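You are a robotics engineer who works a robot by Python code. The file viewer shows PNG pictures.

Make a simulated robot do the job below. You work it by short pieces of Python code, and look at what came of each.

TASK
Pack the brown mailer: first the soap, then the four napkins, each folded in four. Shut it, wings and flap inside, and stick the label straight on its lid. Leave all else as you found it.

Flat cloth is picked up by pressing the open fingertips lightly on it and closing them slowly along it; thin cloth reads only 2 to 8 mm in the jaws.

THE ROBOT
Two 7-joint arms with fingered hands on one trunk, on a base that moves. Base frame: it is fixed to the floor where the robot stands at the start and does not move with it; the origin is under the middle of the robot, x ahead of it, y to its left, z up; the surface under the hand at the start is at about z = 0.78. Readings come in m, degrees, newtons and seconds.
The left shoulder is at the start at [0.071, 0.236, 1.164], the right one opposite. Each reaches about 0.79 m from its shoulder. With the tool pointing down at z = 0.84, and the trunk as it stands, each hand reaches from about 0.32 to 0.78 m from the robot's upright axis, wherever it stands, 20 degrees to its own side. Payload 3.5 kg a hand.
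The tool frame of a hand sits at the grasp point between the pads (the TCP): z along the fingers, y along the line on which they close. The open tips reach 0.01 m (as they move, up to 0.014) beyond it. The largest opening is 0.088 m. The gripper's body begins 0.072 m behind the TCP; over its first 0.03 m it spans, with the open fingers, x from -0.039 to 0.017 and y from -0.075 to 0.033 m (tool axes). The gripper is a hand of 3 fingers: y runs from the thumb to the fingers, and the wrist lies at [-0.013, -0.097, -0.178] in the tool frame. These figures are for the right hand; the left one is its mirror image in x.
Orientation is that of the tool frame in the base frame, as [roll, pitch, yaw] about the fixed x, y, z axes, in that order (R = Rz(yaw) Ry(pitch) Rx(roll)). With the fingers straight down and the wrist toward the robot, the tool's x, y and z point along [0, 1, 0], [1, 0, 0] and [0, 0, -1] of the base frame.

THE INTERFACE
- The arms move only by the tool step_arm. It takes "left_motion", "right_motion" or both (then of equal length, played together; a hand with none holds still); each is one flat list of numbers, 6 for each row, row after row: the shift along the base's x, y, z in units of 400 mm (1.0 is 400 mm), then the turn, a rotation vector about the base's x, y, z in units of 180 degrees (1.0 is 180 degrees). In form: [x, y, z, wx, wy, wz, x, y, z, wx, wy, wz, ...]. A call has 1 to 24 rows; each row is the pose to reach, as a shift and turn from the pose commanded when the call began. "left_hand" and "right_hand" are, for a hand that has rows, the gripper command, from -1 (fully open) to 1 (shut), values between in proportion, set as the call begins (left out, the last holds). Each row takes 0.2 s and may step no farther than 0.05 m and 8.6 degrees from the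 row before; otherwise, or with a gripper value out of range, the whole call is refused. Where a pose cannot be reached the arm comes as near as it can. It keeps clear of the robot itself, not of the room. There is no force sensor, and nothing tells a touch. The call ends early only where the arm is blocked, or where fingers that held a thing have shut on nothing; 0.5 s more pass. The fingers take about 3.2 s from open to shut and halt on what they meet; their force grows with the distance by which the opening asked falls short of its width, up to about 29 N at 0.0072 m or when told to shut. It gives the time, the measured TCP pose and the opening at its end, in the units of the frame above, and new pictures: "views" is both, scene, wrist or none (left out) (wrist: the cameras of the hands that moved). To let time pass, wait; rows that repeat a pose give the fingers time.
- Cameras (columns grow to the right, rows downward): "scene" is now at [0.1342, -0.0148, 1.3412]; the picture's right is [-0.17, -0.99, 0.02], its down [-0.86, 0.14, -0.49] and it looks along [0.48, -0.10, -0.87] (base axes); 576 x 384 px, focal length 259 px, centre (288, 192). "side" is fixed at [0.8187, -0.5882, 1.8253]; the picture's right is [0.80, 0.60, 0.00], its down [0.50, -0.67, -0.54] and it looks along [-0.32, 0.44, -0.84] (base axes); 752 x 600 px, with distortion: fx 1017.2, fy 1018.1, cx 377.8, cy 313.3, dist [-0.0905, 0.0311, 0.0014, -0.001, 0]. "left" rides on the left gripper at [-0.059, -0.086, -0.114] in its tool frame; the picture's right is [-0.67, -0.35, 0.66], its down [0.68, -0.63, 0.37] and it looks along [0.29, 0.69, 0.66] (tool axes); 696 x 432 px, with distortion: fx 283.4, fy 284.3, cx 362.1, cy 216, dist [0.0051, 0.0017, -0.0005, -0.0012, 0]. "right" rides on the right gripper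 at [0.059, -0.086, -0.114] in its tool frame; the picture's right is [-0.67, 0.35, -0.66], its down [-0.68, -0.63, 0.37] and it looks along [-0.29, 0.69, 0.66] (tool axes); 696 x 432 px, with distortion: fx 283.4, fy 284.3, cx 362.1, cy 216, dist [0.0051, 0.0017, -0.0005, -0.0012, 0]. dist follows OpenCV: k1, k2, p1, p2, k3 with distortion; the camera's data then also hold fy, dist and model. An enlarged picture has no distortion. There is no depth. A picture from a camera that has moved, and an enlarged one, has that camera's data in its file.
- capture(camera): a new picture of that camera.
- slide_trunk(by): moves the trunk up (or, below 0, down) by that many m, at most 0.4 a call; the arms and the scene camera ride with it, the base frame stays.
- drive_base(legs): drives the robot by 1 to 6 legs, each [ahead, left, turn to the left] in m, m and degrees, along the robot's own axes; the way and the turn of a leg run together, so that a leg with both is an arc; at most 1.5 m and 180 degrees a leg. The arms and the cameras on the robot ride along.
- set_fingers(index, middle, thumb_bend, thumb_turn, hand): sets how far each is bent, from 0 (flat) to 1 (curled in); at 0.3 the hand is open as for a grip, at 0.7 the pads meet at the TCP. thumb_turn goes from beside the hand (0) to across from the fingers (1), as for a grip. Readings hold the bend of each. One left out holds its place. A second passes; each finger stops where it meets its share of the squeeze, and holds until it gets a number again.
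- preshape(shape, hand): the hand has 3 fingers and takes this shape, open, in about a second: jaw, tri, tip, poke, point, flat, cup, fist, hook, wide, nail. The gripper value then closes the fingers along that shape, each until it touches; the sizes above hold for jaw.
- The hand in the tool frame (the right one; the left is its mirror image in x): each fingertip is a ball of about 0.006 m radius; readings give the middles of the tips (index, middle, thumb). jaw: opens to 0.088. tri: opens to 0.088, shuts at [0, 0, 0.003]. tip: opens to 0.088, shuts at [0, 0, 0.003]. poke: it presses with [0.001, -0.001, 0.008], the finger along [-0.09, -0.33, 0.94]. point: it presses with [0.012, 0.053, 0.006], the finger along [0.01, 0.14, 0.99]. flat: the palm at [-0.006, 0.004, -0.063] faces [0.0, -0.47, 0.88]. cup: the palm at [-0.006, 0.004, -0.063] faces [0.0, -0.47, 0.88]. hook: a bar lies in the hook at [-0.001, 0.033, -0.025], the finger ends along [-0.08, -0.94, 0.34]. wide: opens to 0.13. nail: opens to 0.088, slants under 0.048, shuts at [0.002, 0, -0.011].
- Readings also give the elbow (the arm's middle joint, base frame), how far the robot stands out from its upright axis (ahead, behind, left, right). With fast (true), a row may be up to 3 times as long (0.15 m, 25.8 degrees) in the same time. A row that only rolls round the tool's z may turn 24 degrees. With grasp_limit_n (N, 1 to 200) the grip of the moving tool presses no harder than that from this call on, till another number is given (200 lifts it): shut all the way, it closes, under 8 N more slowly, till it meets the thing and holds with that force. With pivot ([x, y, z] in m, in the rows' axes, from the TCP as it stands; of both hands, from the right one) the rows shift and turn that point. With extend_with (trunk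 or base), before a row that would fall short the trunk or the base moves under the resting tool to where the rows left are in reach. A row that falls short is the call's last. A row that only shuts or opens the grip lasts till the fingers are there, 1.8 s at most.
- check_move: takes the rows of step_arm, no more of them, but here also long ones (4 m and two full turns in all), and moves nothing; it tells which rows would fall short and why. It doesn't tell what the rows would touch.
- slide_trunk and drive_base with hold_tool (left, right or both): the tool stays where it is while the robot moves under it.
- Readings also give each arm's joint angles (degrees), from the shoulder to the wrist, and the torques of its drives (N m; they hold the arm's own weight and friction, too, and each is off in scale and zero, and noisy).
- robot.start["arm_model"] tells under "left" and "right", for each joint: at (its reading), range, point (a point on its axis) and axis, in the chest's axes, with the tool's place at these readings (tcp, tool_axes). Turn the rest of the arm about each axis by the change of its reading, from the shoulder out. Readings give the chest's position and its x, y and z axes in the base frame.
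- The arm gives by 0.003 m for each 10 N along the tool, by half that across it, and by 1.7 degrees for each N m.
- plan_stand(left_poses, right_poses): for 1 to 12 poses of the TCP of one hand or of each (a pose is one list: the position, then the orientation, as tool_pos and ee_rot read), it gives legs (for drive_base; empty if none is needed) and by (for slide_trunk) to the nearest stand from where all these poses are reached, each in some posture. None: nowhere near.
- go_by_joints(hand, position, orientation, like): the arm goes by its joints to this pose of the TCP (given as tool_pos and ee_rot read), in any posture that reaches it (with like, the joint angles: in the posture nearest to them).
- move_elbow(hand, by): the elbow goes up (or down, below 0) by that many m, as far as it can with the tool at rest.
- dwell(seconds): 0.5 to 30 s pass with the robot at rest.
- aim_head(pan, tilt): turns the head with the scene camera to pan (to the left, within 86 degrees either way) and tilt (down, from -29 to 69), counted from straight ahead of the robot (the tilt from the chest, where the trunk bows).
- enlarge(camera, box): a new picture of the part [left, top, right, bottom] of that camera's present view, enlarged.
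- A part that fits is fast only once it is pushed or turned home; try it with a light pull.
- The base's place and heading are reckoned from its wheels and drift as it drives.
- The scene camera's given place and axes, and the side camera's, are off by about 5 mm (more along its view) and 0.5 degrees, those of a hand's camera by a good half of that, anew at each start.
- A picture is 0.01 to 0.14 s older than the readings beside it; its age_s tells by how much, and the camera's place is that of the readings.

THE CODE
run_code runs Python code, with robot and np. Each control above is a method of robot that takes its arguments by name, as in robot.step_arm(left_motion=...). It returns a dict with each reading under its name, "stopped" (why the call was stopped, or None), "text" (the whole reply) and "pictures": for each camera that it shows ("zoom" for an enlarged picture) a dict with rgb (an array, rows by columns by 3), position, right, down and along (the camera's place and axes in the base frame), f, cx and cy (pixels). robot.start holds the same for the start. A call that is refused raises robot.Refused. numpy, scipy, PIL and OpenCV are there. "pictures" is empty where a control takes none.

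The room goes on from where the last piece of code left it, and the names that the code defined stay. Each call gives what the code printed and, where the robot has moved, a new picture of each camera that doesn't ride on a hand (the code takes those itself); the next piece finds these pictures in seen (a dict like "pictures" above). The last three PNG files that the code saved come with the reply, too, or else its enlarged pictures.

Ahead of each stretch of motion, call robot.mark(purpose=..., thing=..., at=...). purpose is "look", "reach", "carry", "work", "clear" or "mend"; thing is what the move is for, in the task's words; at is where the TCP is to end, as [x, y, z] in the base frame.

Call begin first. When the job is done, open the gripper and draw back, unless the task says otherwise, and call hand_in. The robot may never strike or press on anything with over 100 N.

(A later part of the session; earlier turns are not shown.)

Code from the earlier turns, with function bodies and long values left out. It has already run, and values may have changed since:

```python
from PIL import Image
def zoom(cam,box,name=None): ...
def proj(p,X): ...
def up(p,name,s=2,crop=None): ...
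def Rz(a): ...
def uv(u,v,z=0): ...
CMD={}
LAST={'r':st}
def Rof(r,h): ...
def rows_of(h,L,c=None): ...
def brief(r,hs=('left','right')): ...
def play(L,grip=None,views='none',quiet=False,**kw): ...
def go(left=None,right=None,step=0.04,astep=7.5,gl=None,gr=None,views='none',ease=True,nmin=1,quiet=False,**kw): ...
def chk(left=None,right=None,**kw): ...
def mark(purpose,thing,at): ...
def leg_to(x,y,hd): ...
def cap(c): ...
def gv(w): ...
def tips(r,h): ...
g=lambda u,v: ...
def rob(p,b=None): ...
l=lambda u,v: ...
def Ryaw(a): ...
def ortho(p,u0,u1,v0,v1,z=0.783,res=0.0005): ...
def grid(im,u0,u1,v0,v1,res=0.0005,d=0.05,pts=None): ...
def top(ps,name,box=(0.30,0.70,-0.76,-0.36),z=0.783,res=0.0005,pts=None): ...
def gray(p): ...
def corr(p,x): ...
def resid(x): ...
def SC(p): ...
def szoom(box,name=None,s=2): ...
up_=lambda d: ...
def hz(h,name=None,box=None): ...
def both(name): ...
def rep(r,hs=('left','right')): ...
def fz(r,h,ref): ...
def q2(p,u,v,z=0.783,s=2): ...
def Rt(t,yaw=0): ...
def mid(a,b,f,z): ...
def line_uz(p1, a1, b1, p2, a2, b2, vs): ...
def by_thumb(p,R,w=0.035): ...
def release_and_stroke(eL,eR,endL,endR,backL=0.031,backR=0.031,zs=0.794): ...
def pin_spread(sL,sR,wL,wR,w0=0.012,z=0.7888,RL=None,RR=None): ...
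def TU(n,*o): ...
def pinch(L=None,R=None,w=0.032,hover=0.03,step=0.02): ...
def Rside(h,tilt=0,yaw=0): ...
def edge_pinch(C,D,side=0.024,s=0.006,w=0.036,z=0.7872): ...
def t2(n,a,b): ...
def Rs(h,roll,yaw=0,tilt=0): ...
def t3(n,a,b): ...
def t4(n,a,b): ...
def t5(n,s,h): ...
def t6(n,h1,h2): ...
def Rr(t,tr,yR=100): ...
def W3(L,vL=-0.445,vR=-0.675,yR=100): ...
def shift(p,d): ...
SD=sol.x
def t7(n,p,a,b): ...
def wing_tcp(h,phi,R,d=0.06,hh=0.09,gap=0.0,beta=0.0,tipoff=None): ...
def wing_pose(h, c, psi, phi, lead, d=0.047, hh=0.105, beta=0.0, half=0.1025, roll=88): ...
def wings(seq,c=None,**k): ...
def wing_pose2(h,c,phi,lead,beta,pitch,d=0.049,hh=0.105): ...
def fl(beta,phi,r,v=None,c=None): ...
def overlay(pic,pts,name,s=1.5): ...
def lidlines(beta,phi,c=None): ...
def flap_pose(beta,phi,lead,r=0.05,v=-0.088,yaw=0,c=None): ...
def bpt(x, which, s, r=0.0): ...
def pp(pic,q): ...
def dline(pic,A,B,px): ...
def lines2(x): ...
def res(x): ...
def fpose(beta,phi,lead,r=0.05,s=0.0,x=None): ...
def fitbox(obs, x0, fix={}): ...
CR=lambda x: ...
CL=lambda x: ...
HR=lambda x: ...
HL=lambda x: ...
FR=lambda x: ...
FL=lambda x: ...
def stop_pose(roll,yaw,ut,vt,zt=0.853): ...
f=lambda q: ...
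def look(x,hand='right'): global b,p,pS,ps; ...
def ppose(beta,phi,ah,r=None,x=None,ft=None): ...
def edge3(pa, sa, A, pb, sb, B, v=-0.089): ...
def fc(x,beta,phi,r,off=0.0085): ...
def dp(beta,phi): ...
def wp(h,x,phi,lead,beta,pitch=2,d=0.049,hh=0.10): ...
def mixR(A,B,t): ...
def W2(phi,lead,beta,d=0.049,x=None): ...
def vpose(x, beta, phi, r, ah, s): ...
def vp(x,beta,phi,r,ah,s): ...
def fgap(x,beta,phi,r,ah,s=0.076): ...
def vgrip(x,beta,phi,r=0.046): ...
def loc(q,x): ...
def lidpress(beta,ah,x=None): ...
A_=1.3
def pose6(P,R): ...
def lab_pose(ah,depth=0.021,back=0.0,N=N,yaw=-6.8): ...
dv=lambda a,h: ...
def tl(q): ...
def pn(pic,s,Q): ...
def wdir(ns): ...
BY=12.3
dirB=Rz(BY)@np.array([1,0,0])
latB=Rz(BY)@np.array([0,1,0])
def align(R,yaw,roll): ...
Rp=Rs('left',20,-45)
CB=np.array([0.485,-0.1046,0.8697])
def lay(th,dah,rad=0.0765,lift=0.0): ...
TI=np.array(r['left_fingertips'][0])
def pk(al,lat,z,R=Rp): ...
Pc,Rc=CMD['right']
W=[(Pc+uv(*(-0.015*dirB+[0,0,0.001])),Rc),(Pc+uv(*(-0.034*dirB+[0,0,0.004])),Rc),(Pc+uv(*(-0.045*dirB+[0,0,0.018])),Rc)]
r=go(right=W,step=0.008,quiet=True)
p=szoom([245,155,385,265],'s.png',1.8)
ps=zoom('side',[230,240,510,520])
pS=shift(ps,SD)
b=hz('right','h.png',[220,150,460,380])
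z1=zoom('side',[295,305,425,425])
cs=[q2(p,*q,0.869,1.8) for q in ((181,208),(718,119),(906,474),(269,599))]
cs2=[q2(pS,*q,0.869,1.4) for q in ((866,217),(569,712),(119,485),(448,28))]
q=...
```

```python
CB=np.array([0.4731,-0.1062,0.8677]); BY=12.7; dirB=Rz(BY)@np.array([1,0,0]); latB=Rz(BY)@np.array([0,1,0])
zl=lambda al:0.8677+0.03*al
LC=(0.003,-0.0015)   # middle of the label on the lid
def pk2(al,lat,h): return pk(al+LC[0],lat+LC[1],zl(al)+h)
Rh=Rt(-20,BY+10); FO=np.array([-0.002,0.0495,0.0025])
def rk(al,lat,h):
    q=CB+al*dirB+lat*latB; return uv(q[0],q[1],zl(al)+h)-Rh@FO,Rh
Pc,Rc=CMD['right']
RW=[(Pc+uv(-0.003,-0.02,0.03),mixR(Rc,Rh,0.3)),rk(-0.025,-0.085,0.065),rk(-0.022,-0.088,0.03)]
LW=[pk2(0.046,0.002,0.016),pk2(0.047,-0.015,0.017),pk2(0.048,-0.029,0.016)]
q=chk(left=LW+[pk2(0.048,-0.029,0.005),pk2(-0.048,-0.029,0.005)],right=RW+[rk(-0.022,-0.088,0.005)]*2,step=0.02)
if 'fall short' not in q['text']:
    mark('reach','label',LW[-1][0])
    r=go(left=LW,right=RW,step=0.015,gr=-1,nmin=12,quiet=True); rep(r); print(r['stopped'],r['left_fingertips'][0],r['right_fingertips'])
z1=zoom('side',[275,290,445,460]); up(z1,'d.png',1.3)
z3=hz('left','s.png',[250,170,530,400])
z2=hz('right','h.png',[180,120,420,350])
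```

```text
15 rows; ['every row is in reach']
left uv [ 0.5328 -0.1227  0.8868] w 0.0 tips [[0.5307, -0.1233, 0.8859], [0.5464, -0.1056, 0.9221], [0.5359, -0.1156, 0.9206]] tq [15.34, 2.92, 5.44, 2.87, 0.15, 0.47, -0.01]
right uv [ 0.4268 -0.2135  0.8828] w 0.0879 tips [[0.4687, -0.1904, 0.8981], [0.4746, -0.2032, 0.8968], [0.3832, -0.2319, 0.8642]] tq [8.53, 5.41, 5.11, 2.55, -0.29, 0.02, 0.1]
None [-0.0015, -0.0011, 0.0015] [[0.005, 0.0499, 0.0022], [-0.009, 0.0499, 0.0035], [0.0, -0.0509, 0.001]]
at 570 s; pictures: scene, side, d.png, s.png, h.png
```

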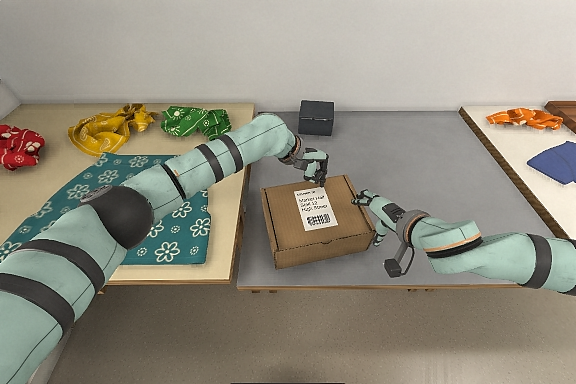

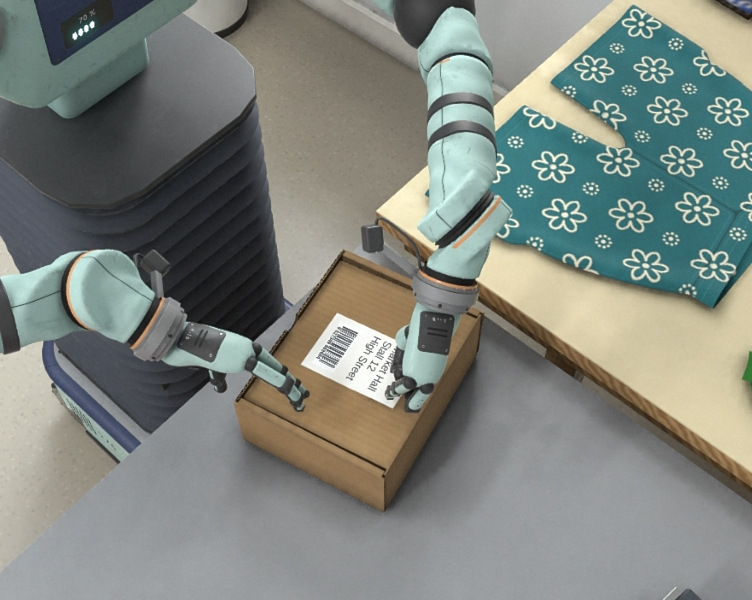

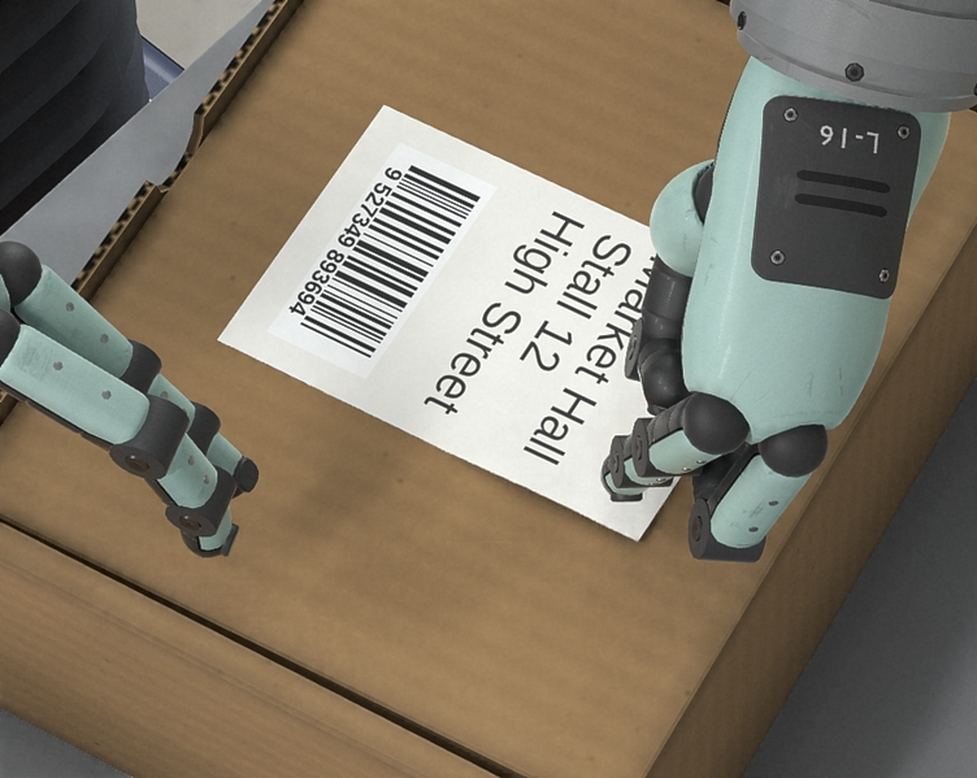

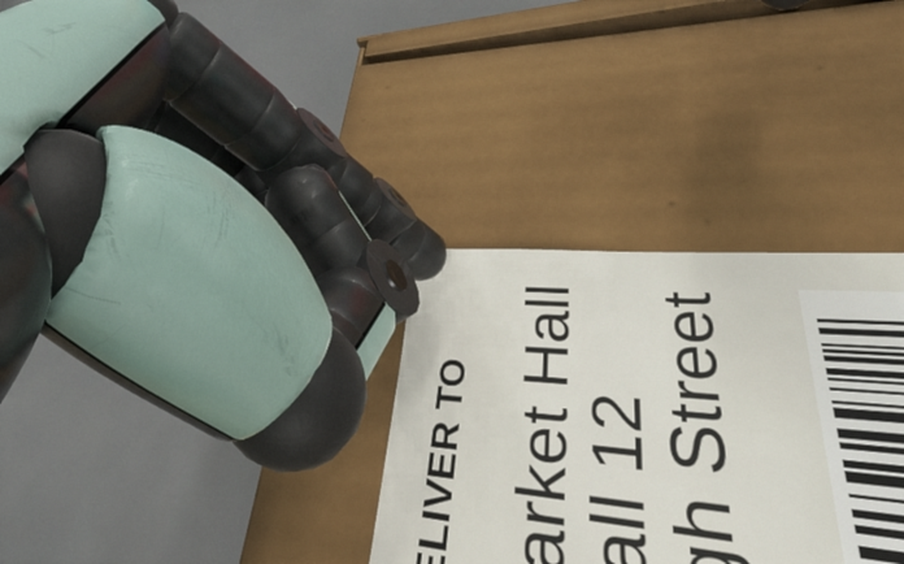

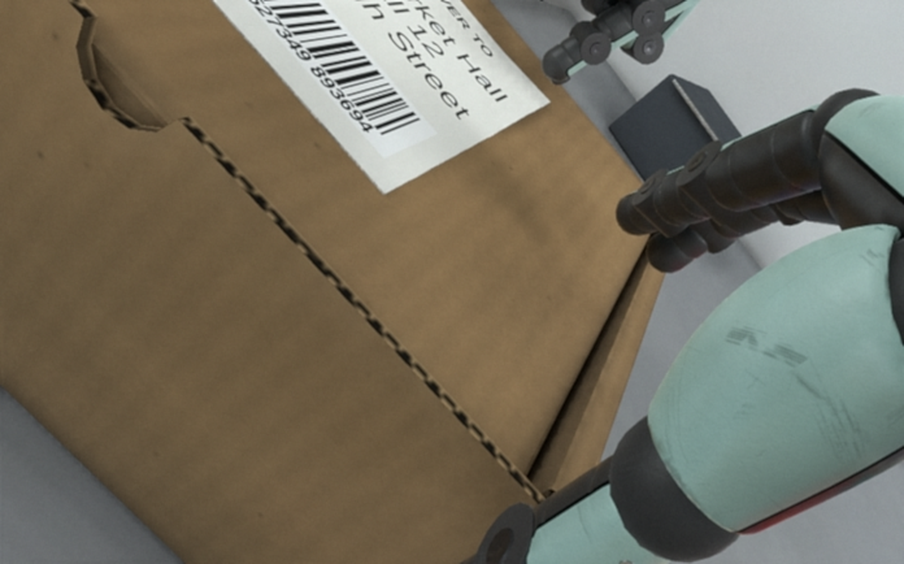

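```python
TI=np.array(LAST['r']['left_fingertips'][0]); FO=np.array(LAST['r']['right_fingertips'][:2]).mean(0)
mark('work','label',pk2(-0.050,-0.029,0.005)[0])
r=go(left=[pk2(0.049,-0.029,0.009)],right=[rk(-0.022,-0.088,0.010)],step=0.008,quiet=True); ref=r
r=go(left=[pk2(0.049,-0.029,0.005)],right=[rk(-0.022,-0.088,0.0035)],step=0.003,quiet=True); rep(r); print(fz(r,'left',ref),fz(r,'right',ref))
r=go(left=[pk2(-0.050,-0.029,0.005)],step=0.012,quiet=True); rep(r); print(r['stopped'],fz(r,'left',ref),fz(r,'right',ref),r['left_fingertips'][0])
z1=zoom('side',[230,240,510,520]); up(z1,'d.png',1.4)
z3=hz('left','s.png',[200,140,560,430])
z2=hz('right','h.png',[160,90,400,320])
```

```text
left uv [ 0.5333 -0.1244  0.8781] w 0.0 tips [[0.5311, -0.125, 0.8772], [0.5467, -0.1072, 0.9134], [0.5362, -0.1172, 0.9119]] tq [12.19, 1.91, 3.25, 1.21, -0.32, -0.16, -0.13]
right uv [ 0.4257 -0.2137  0.8572] w 0.0879 tips [[0.4677, -0.1908, 0.8726], [0.4746, -0.203, 0.8724], [0.3821, -0.2319, 0.8384]] tq [7.75, 5.13, 4.44, 1.98, -0.14, 0.12, 0.05]
[-0.5 -0.1  5.3] [-0.5 -0.3  2.4]
left uv [ 0.4368 -0.1453  0.8746] w 0.0 tips [[0.4347, -0.1476, 0.873], [0.4502, -0.1281, 0.9099], [0.4398, -0.1381, 0.9084]] tq [10.81, 0.83, 3.68, 1.88, 0.32, -0.33, -0.13]
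right uv [ 0.426  -0.2136  0.8572] w 0.0879 tips [[0.4679, -0.1906, 0.8726], [0.4738, -0.2036, 0.8717], [0.3824, -0.2319, 0.8384]] tq [7.59, 5.48, 4.1, 2.17, 0.01, 0.04, 0.05]
None [1.8 0.7 6. ] [0.9 0.7 1.8] [-0.0024, 0.0001, 0.0026]
at 574 s; pictures: scene, side, d.png, s.png, h.png
```

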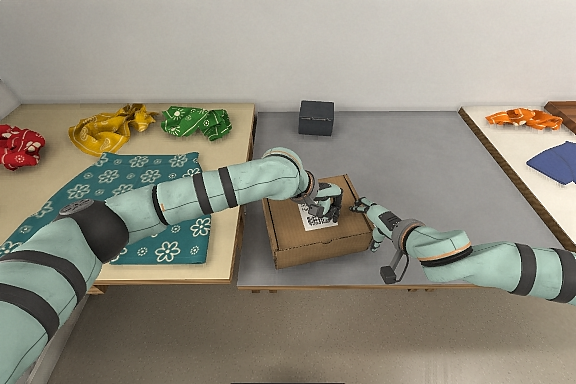

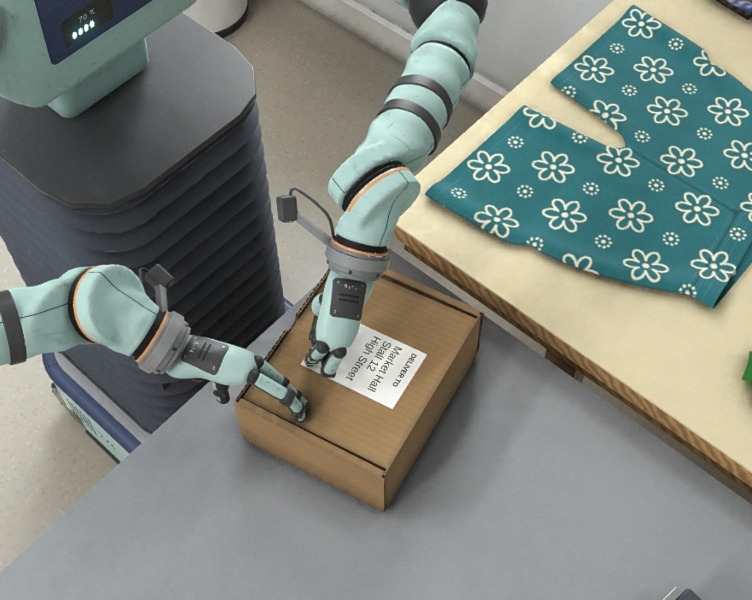

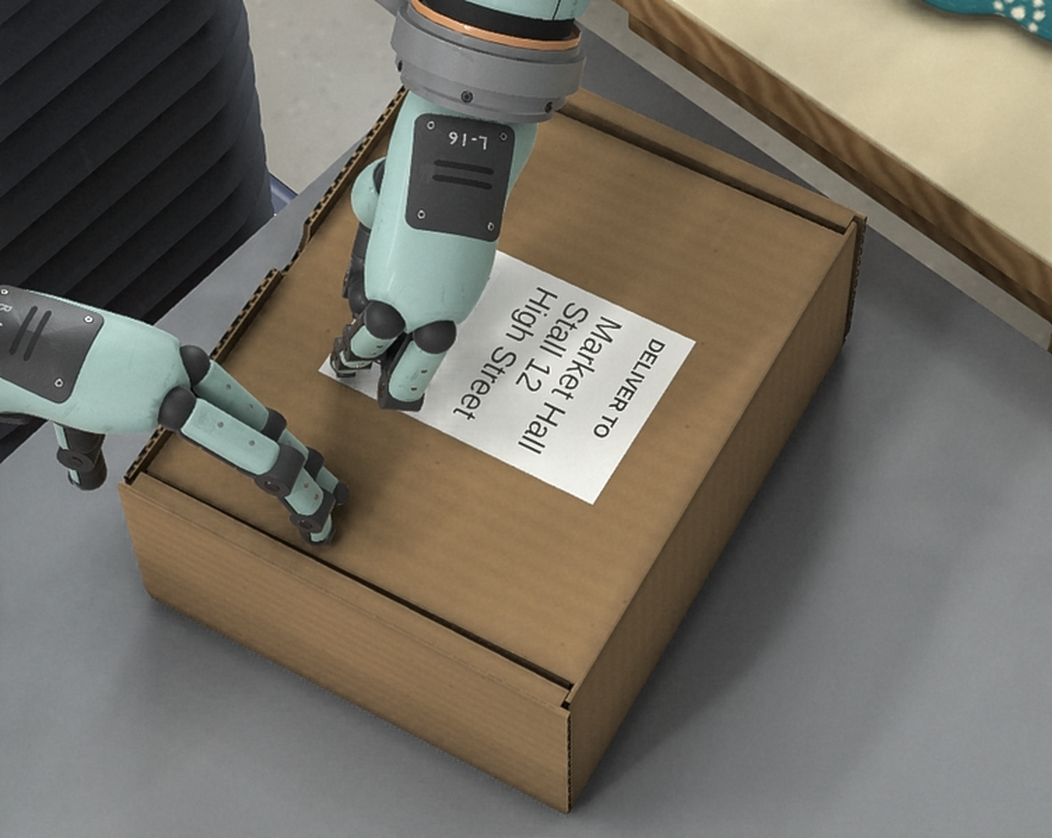

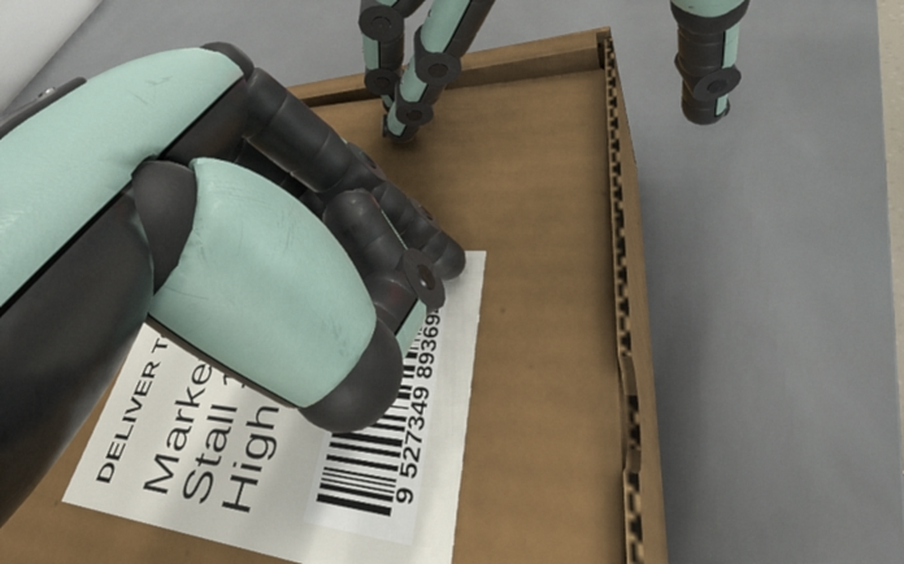

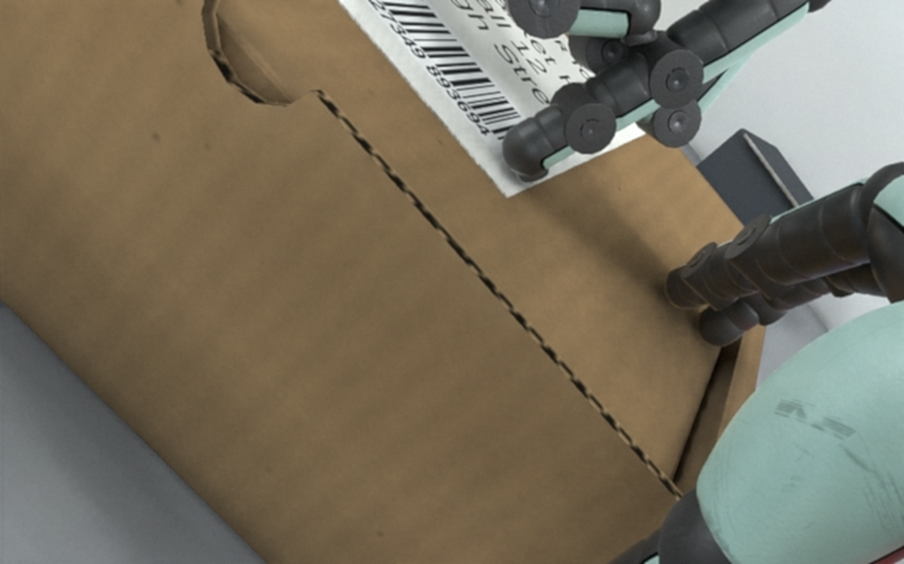

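```python
h=0.005
W=[pk2(-0.050,-0.0096,h),pk2(0.050,-0.0096,h),pk2(0.050,0.0096,h),pk2(-0.050,0.0096,h),pk2(-0.050,0.030,h),pk2(0.050,0.030,h)]
q=chk(left=W,step=0.015)
if 'fall short' not in q['text']:
    mark('work','label',W[-1][0])
    r=go(left=W,step=0.014,quiet=True); rep(r); print(r['stopped'],fz(r,'left',ref),fz(r,'right',ref),r['left_fingertips'][0])
z1=zoom('side',[230,240,510,520]); up(z1,'d.png',1.4)
z3=hz('left','s.png',[250,140,610,430])
z2=hz('right','h.png',[130,60,370,290])
```

```text
26 rows; every row is in reach
left uv [ 0.5195 -0.0661  0.8775] w 0.0 tips [[0.516, -0.0662, 0.8763], [0.5331, -0.0489, 0.9128], [0.5226, -0.0589, 0.9113]] tq [12.27, 3.97, 4.28, 1.07, -0.7, -0.06, -0.22]
right uv [ 0.4257 -0.2136  0.8574] w 0.0879 tips [[0.4676, -0.1906, 0.8729], [0.4735, -0.2031, 0.8706], [0.3821, -0.2319, 0.8386]] tq [8.16, 5.11, 3.81, 2.05, 0.18, 0.14, 0.02]
None [ 0.  -4.   2.7] [-0.4 -0.5  2.7] [-0.002, -0.0024, 0.002]
at 581 s; pictures: scene, side, d.png, s.png, h.png
```

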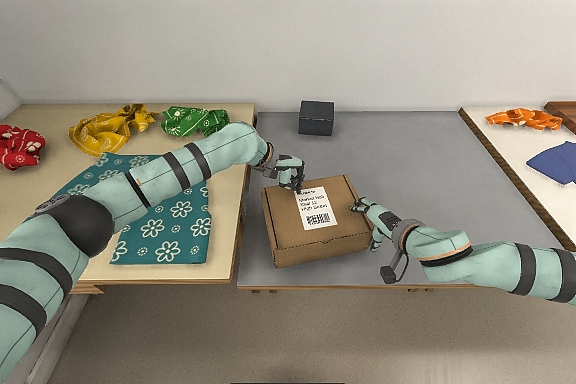

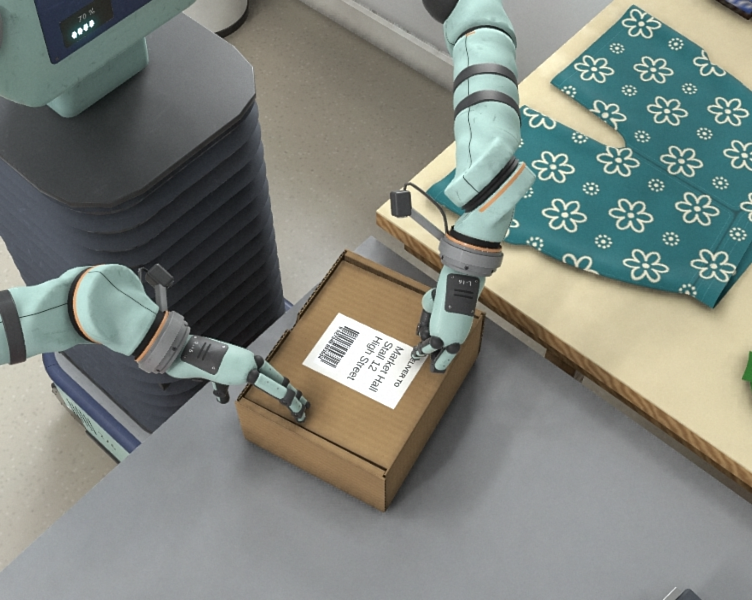

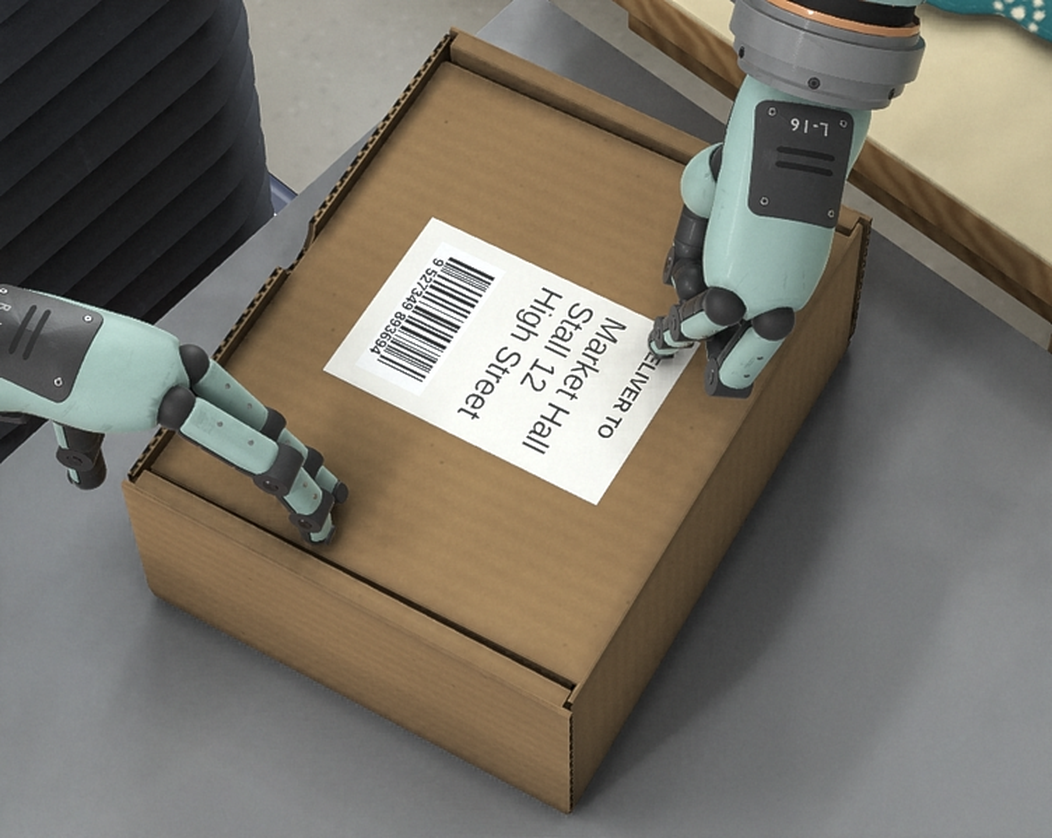

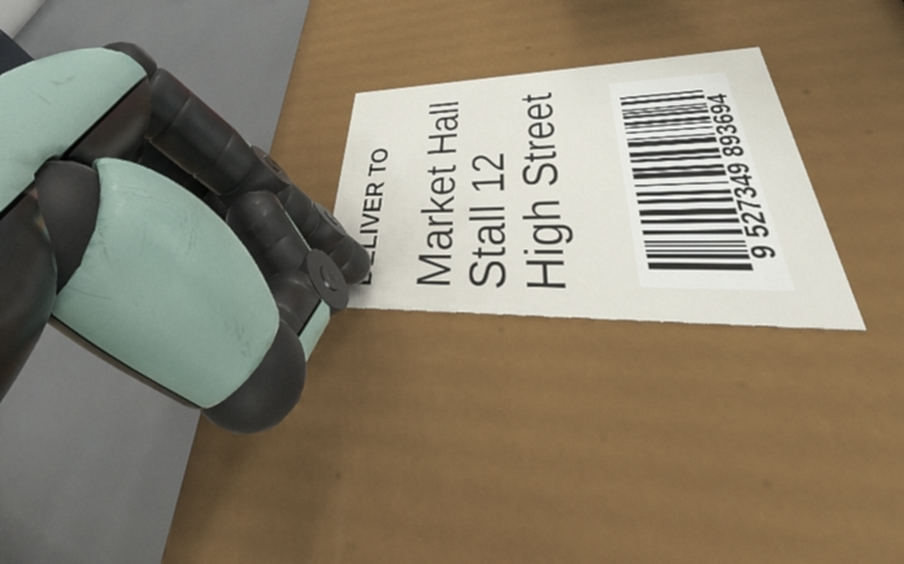

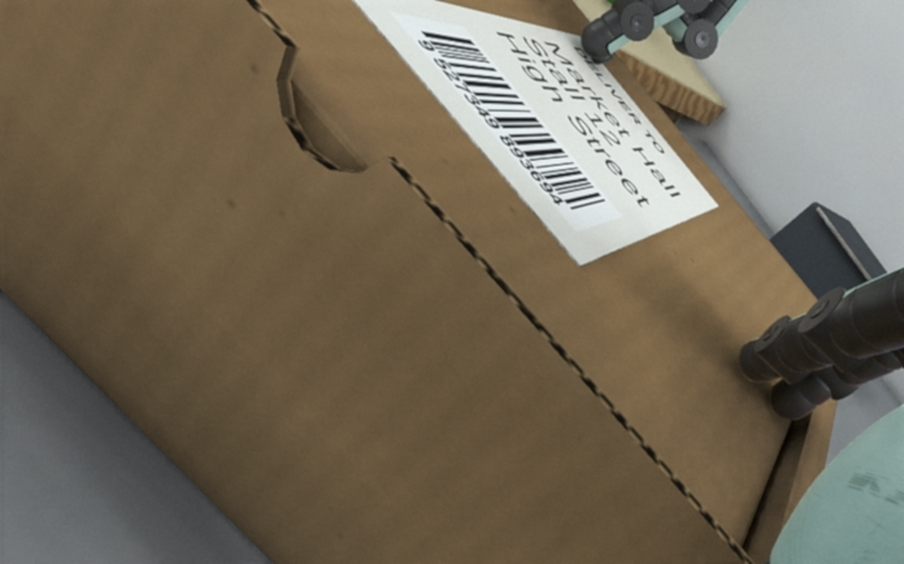

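```python
PL,RL=CMD['left']; Pc,Rc=CMD['right']
LW=[(PL+up_(0.04),RL),(uv(0.47,0.03,0.97),mixR(RL,Rs('left',25,-20,-10),0.5)),(uv(0.41,0.14,1.0),Rs('left',25,-20,-10))]
RW=[(Pc+up_(0.05),Rc),(uv(0.41,-0.26,0.965),Rt(-24,18)),(uv(0.39,-0.32,0.99),Rt(-28,14))]
q=chk(left=LW,right=RW,step=0.03)
if 'fall short' not in q['text']:
    mark('clear','mailer',RW[-1][0])
    r=go(left=LW,right=RW,step=0.03,quiet=True); print(r['stopped'])
    r=robot.preshape(shape='jaw',hand='left'); LAST['r']=r; rep(r)
p=szoom([245,155,385,275],'s.png',1.8)
ps=zoom('side',[220,235,500,525]); pS=shift(ps,SD); up(ps,'d.png',1.4)
b0=cap('right'); q=np.array(proj(b0,uv(0.47,-0.11,0.85))).ravel()[:2]; print(q)
b=hz('right','h.png',[max(0,int(q[0]-130)),max(0,int(q[1]-110)),int(q[0]+130),int(q[1]+110)])
```

```text
12 rows; ['every row is in reach']
None
left uv [0.4104 0.1412 1.    ] w 0.08 tips [[0.4533, 0.1229, 1.006], [0.4539, 0.1354, 0.9994], [0.3658, 0.1529, 0.9907]] tq [7.75, 6.45, 6.44, 0.4, -0.05, 0.41, -0.03]
right uv [ 0.3897 -0.3203  0.9907] w 0.0879 tips [[0.4323, -0.3044, 1.0121], [0.4359, -0.3177, 1.01], [0.3465, -0.3311, 0.966]] tq [5.3, 7.04, 4.37, 0.68, -0.25, -0.07, 0.05]
[ 99.9372 147.9003]
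at 585 s; pictures: scene, side, s.png, d.png, h.png
```

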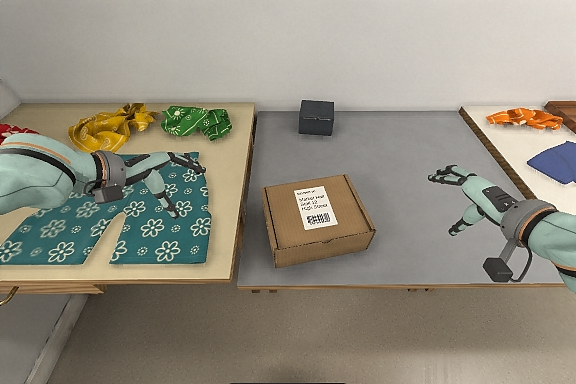

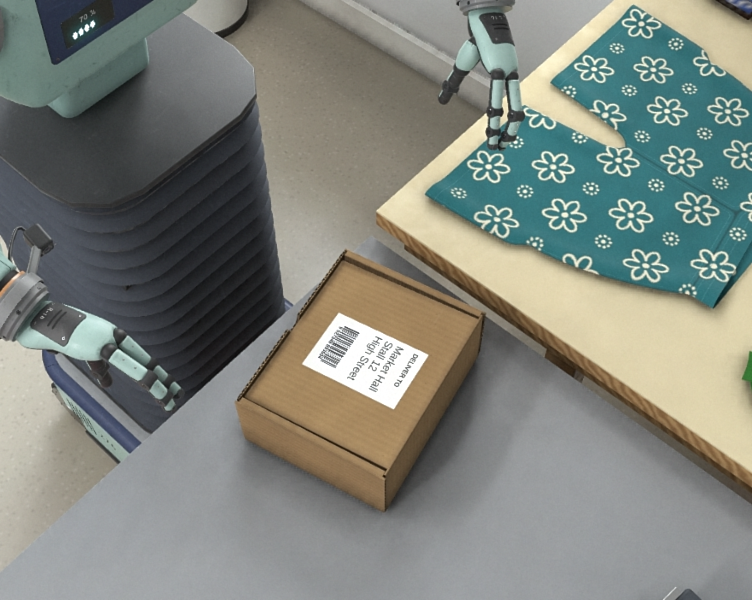

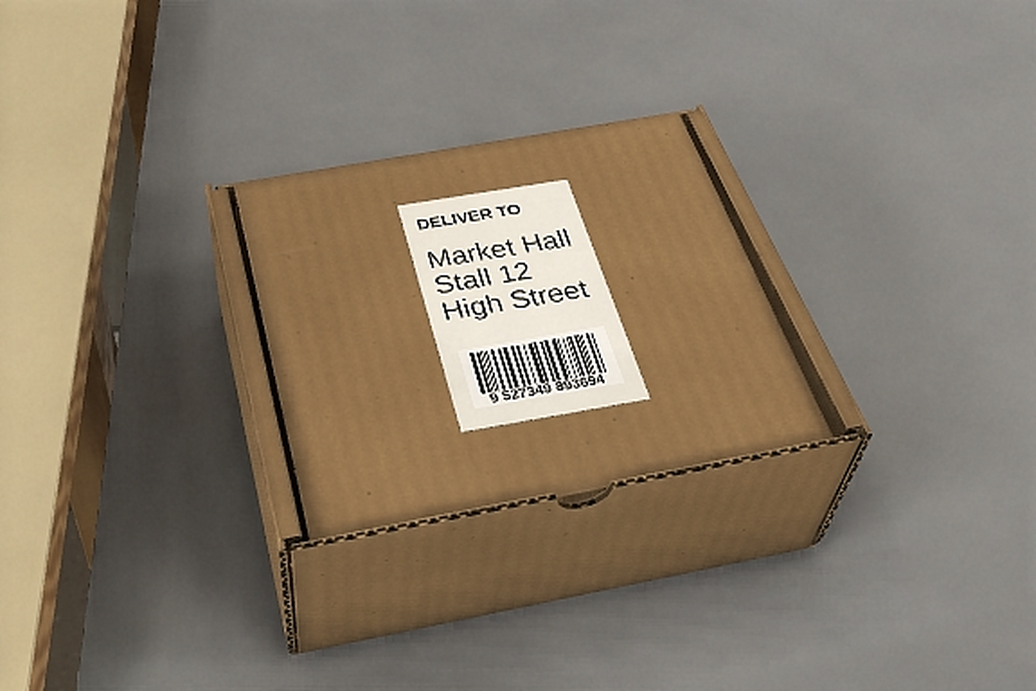

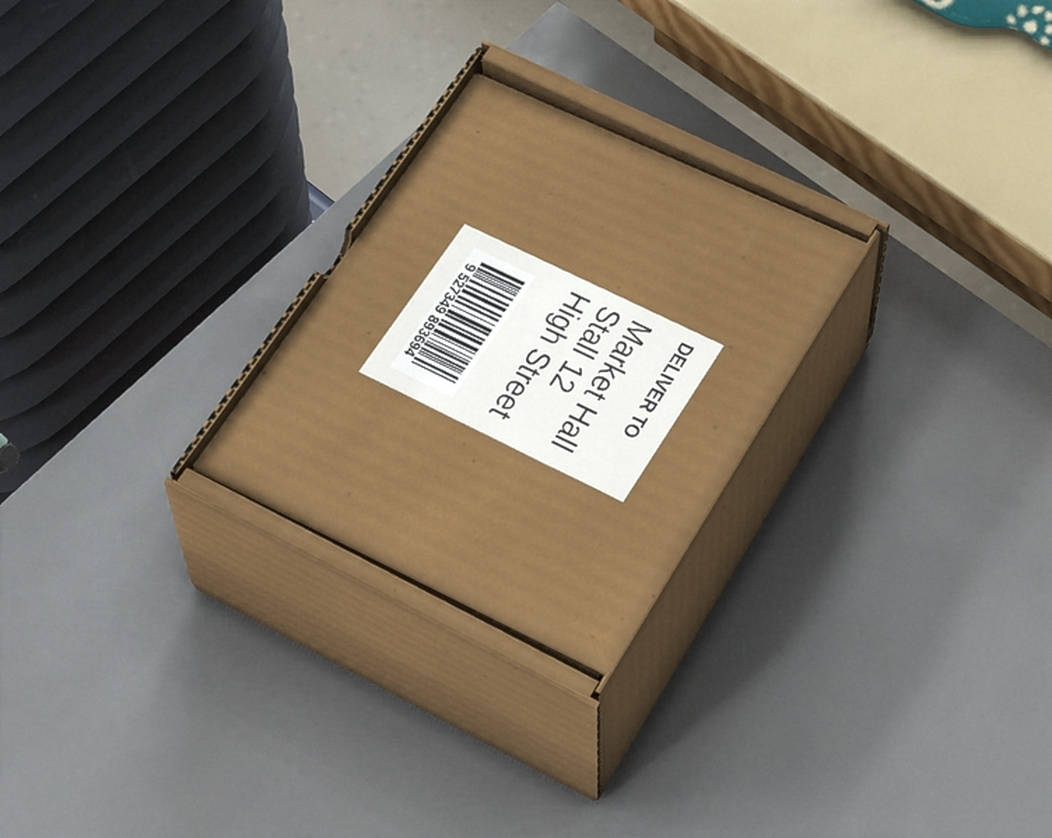

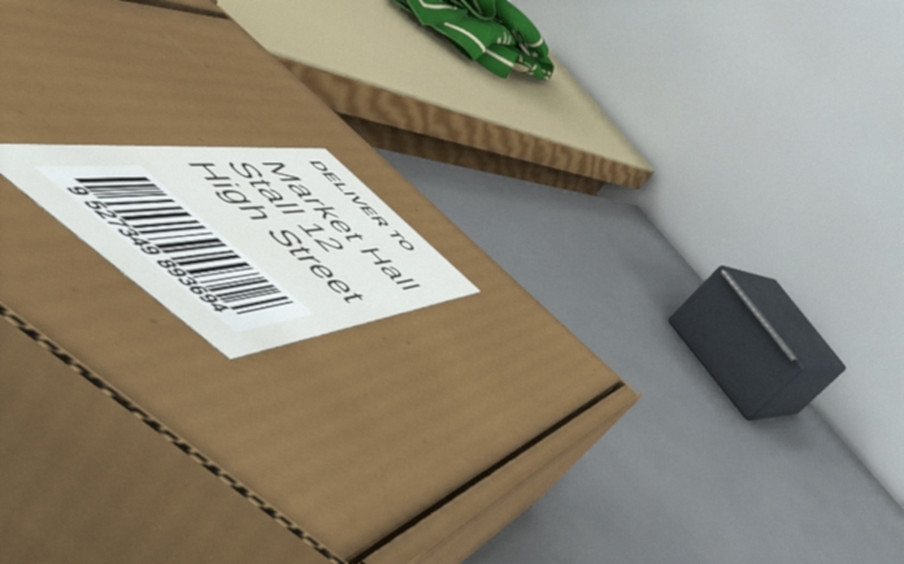

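```python
Lq=[q2(p,*q,z,1.8) for q,z in (((397,205),0.8695),((568,179),0.8695),((650,399),0.866),((461,433),0.866))]
Bq=[q2(p,*q,0.869,1.8) for q in ((207,186),(702,106),(871,433),(286,543))]
def yaw4(Q):
    a_=(Q[0]+Q[1]-Q[2]-Q[3]); w=(Q[0]+Q[3]-Q[1]-Q[2]); return np.degrees(np.arctan2(a_[1],a_[0])).round(2),np.degrees(np.arctan2(-w[0],w[1])).round(2),np.mean(Q,0).round(4)
print('label',yaw4(Lq),'box',yaw4(Bq))
before=ps['rgb'].astype(float)
r=robot.dwell(seconds=5); LAST['r']=r; print(r['left_width'],r['right_width'])
ps2=zoom('side',[220,235,500,525]); up(ps2,'d.png',1.3)
import cv2
d_=np.abs(cv2.GaussianBlur(before,(0,0),2)-cv2.GaussianBlur(ps2['rgb'].astype(float),(0,0),2)).mean(2); print('change',d_.max().round(1),d_.mean().round(2))
Image.fromarray(np.hstack([robot.start['pictures']['side']['rgb'],cap('side')['rgb']])).save('s.png')
```

```text
label (np.float64(11.42), np.float64(11.93), array([ 0.4763, -0.1063,  0.8678])) box (np.float64(12.81), np.float64(12.48), array([ 0.4741, -0.1062,  0.869 ]))
0.0829 0.0879
change 2.9 0.37
at 590 s; pictures: scene, side, d.png, s.png
```

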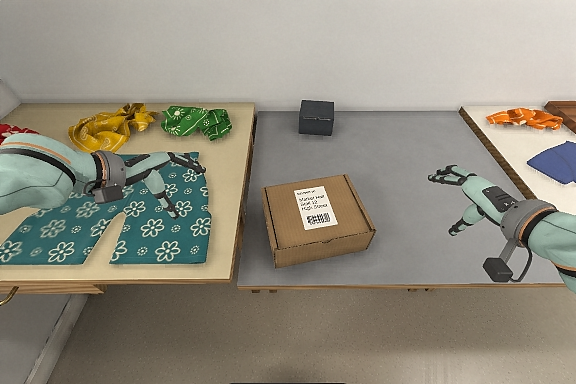

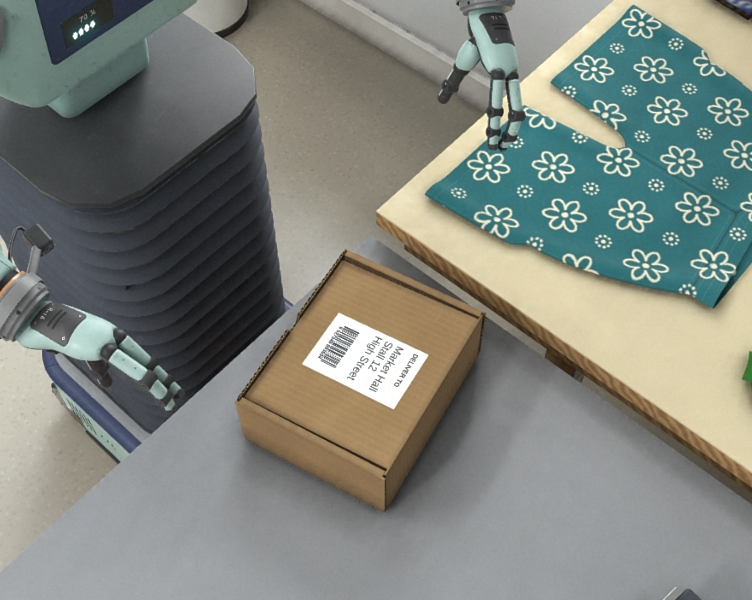

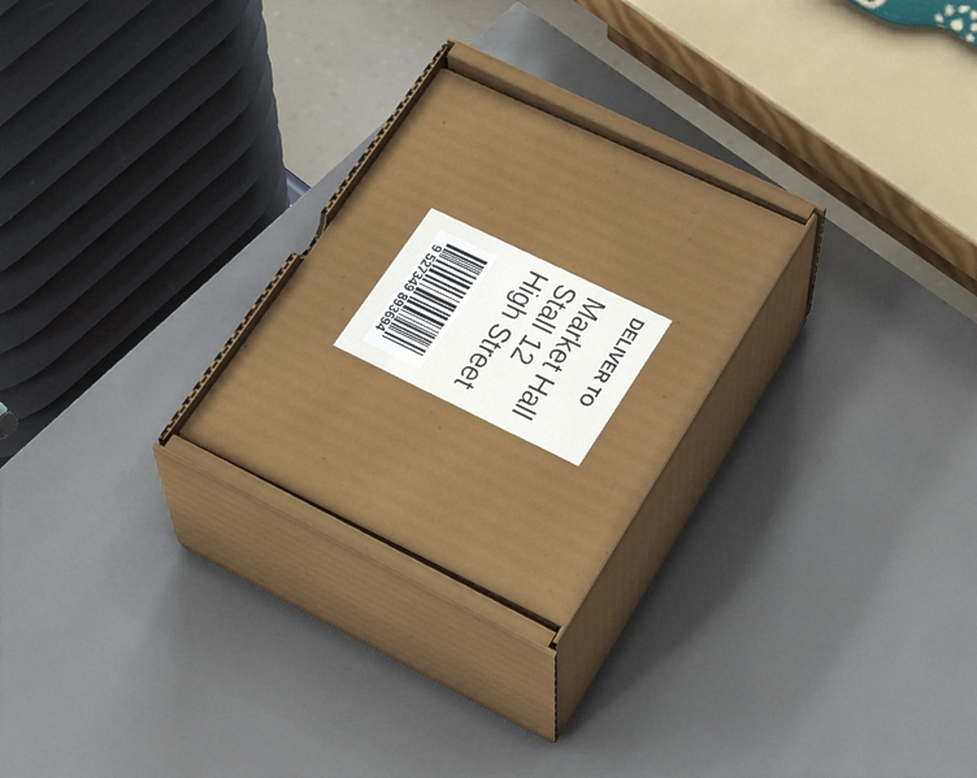

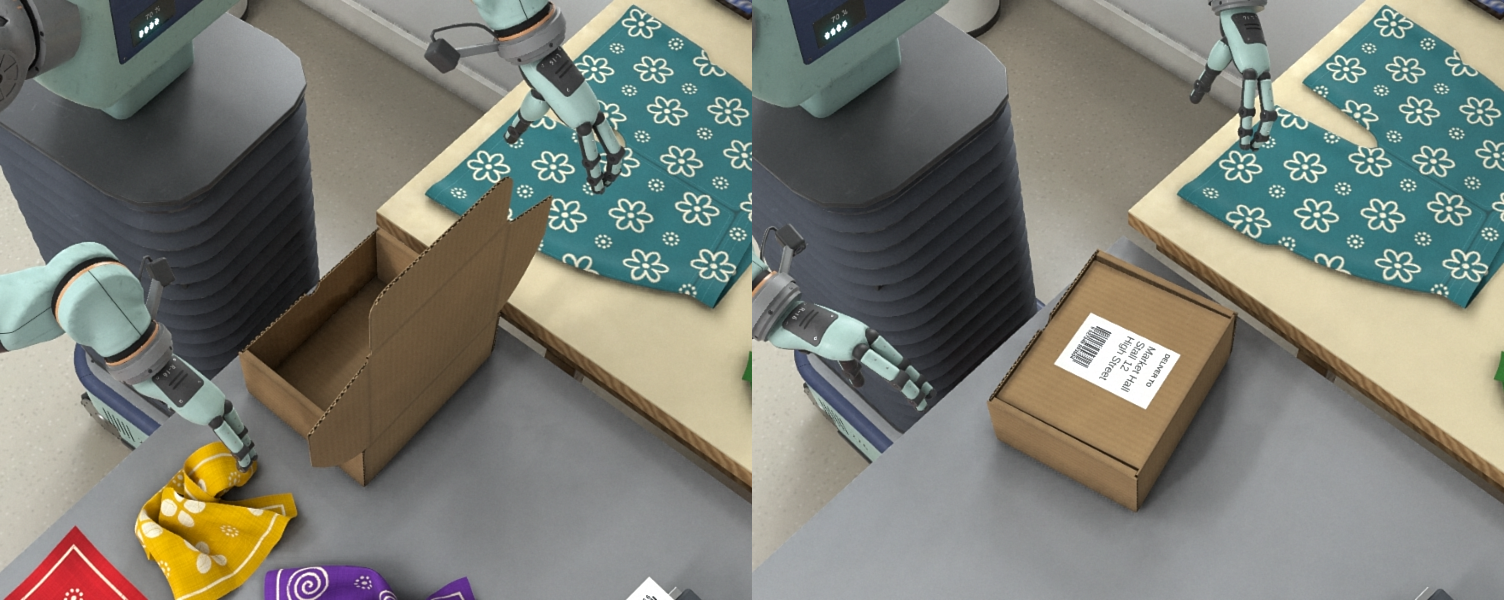

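Request:
hand_in()

```text
Handed in.
```

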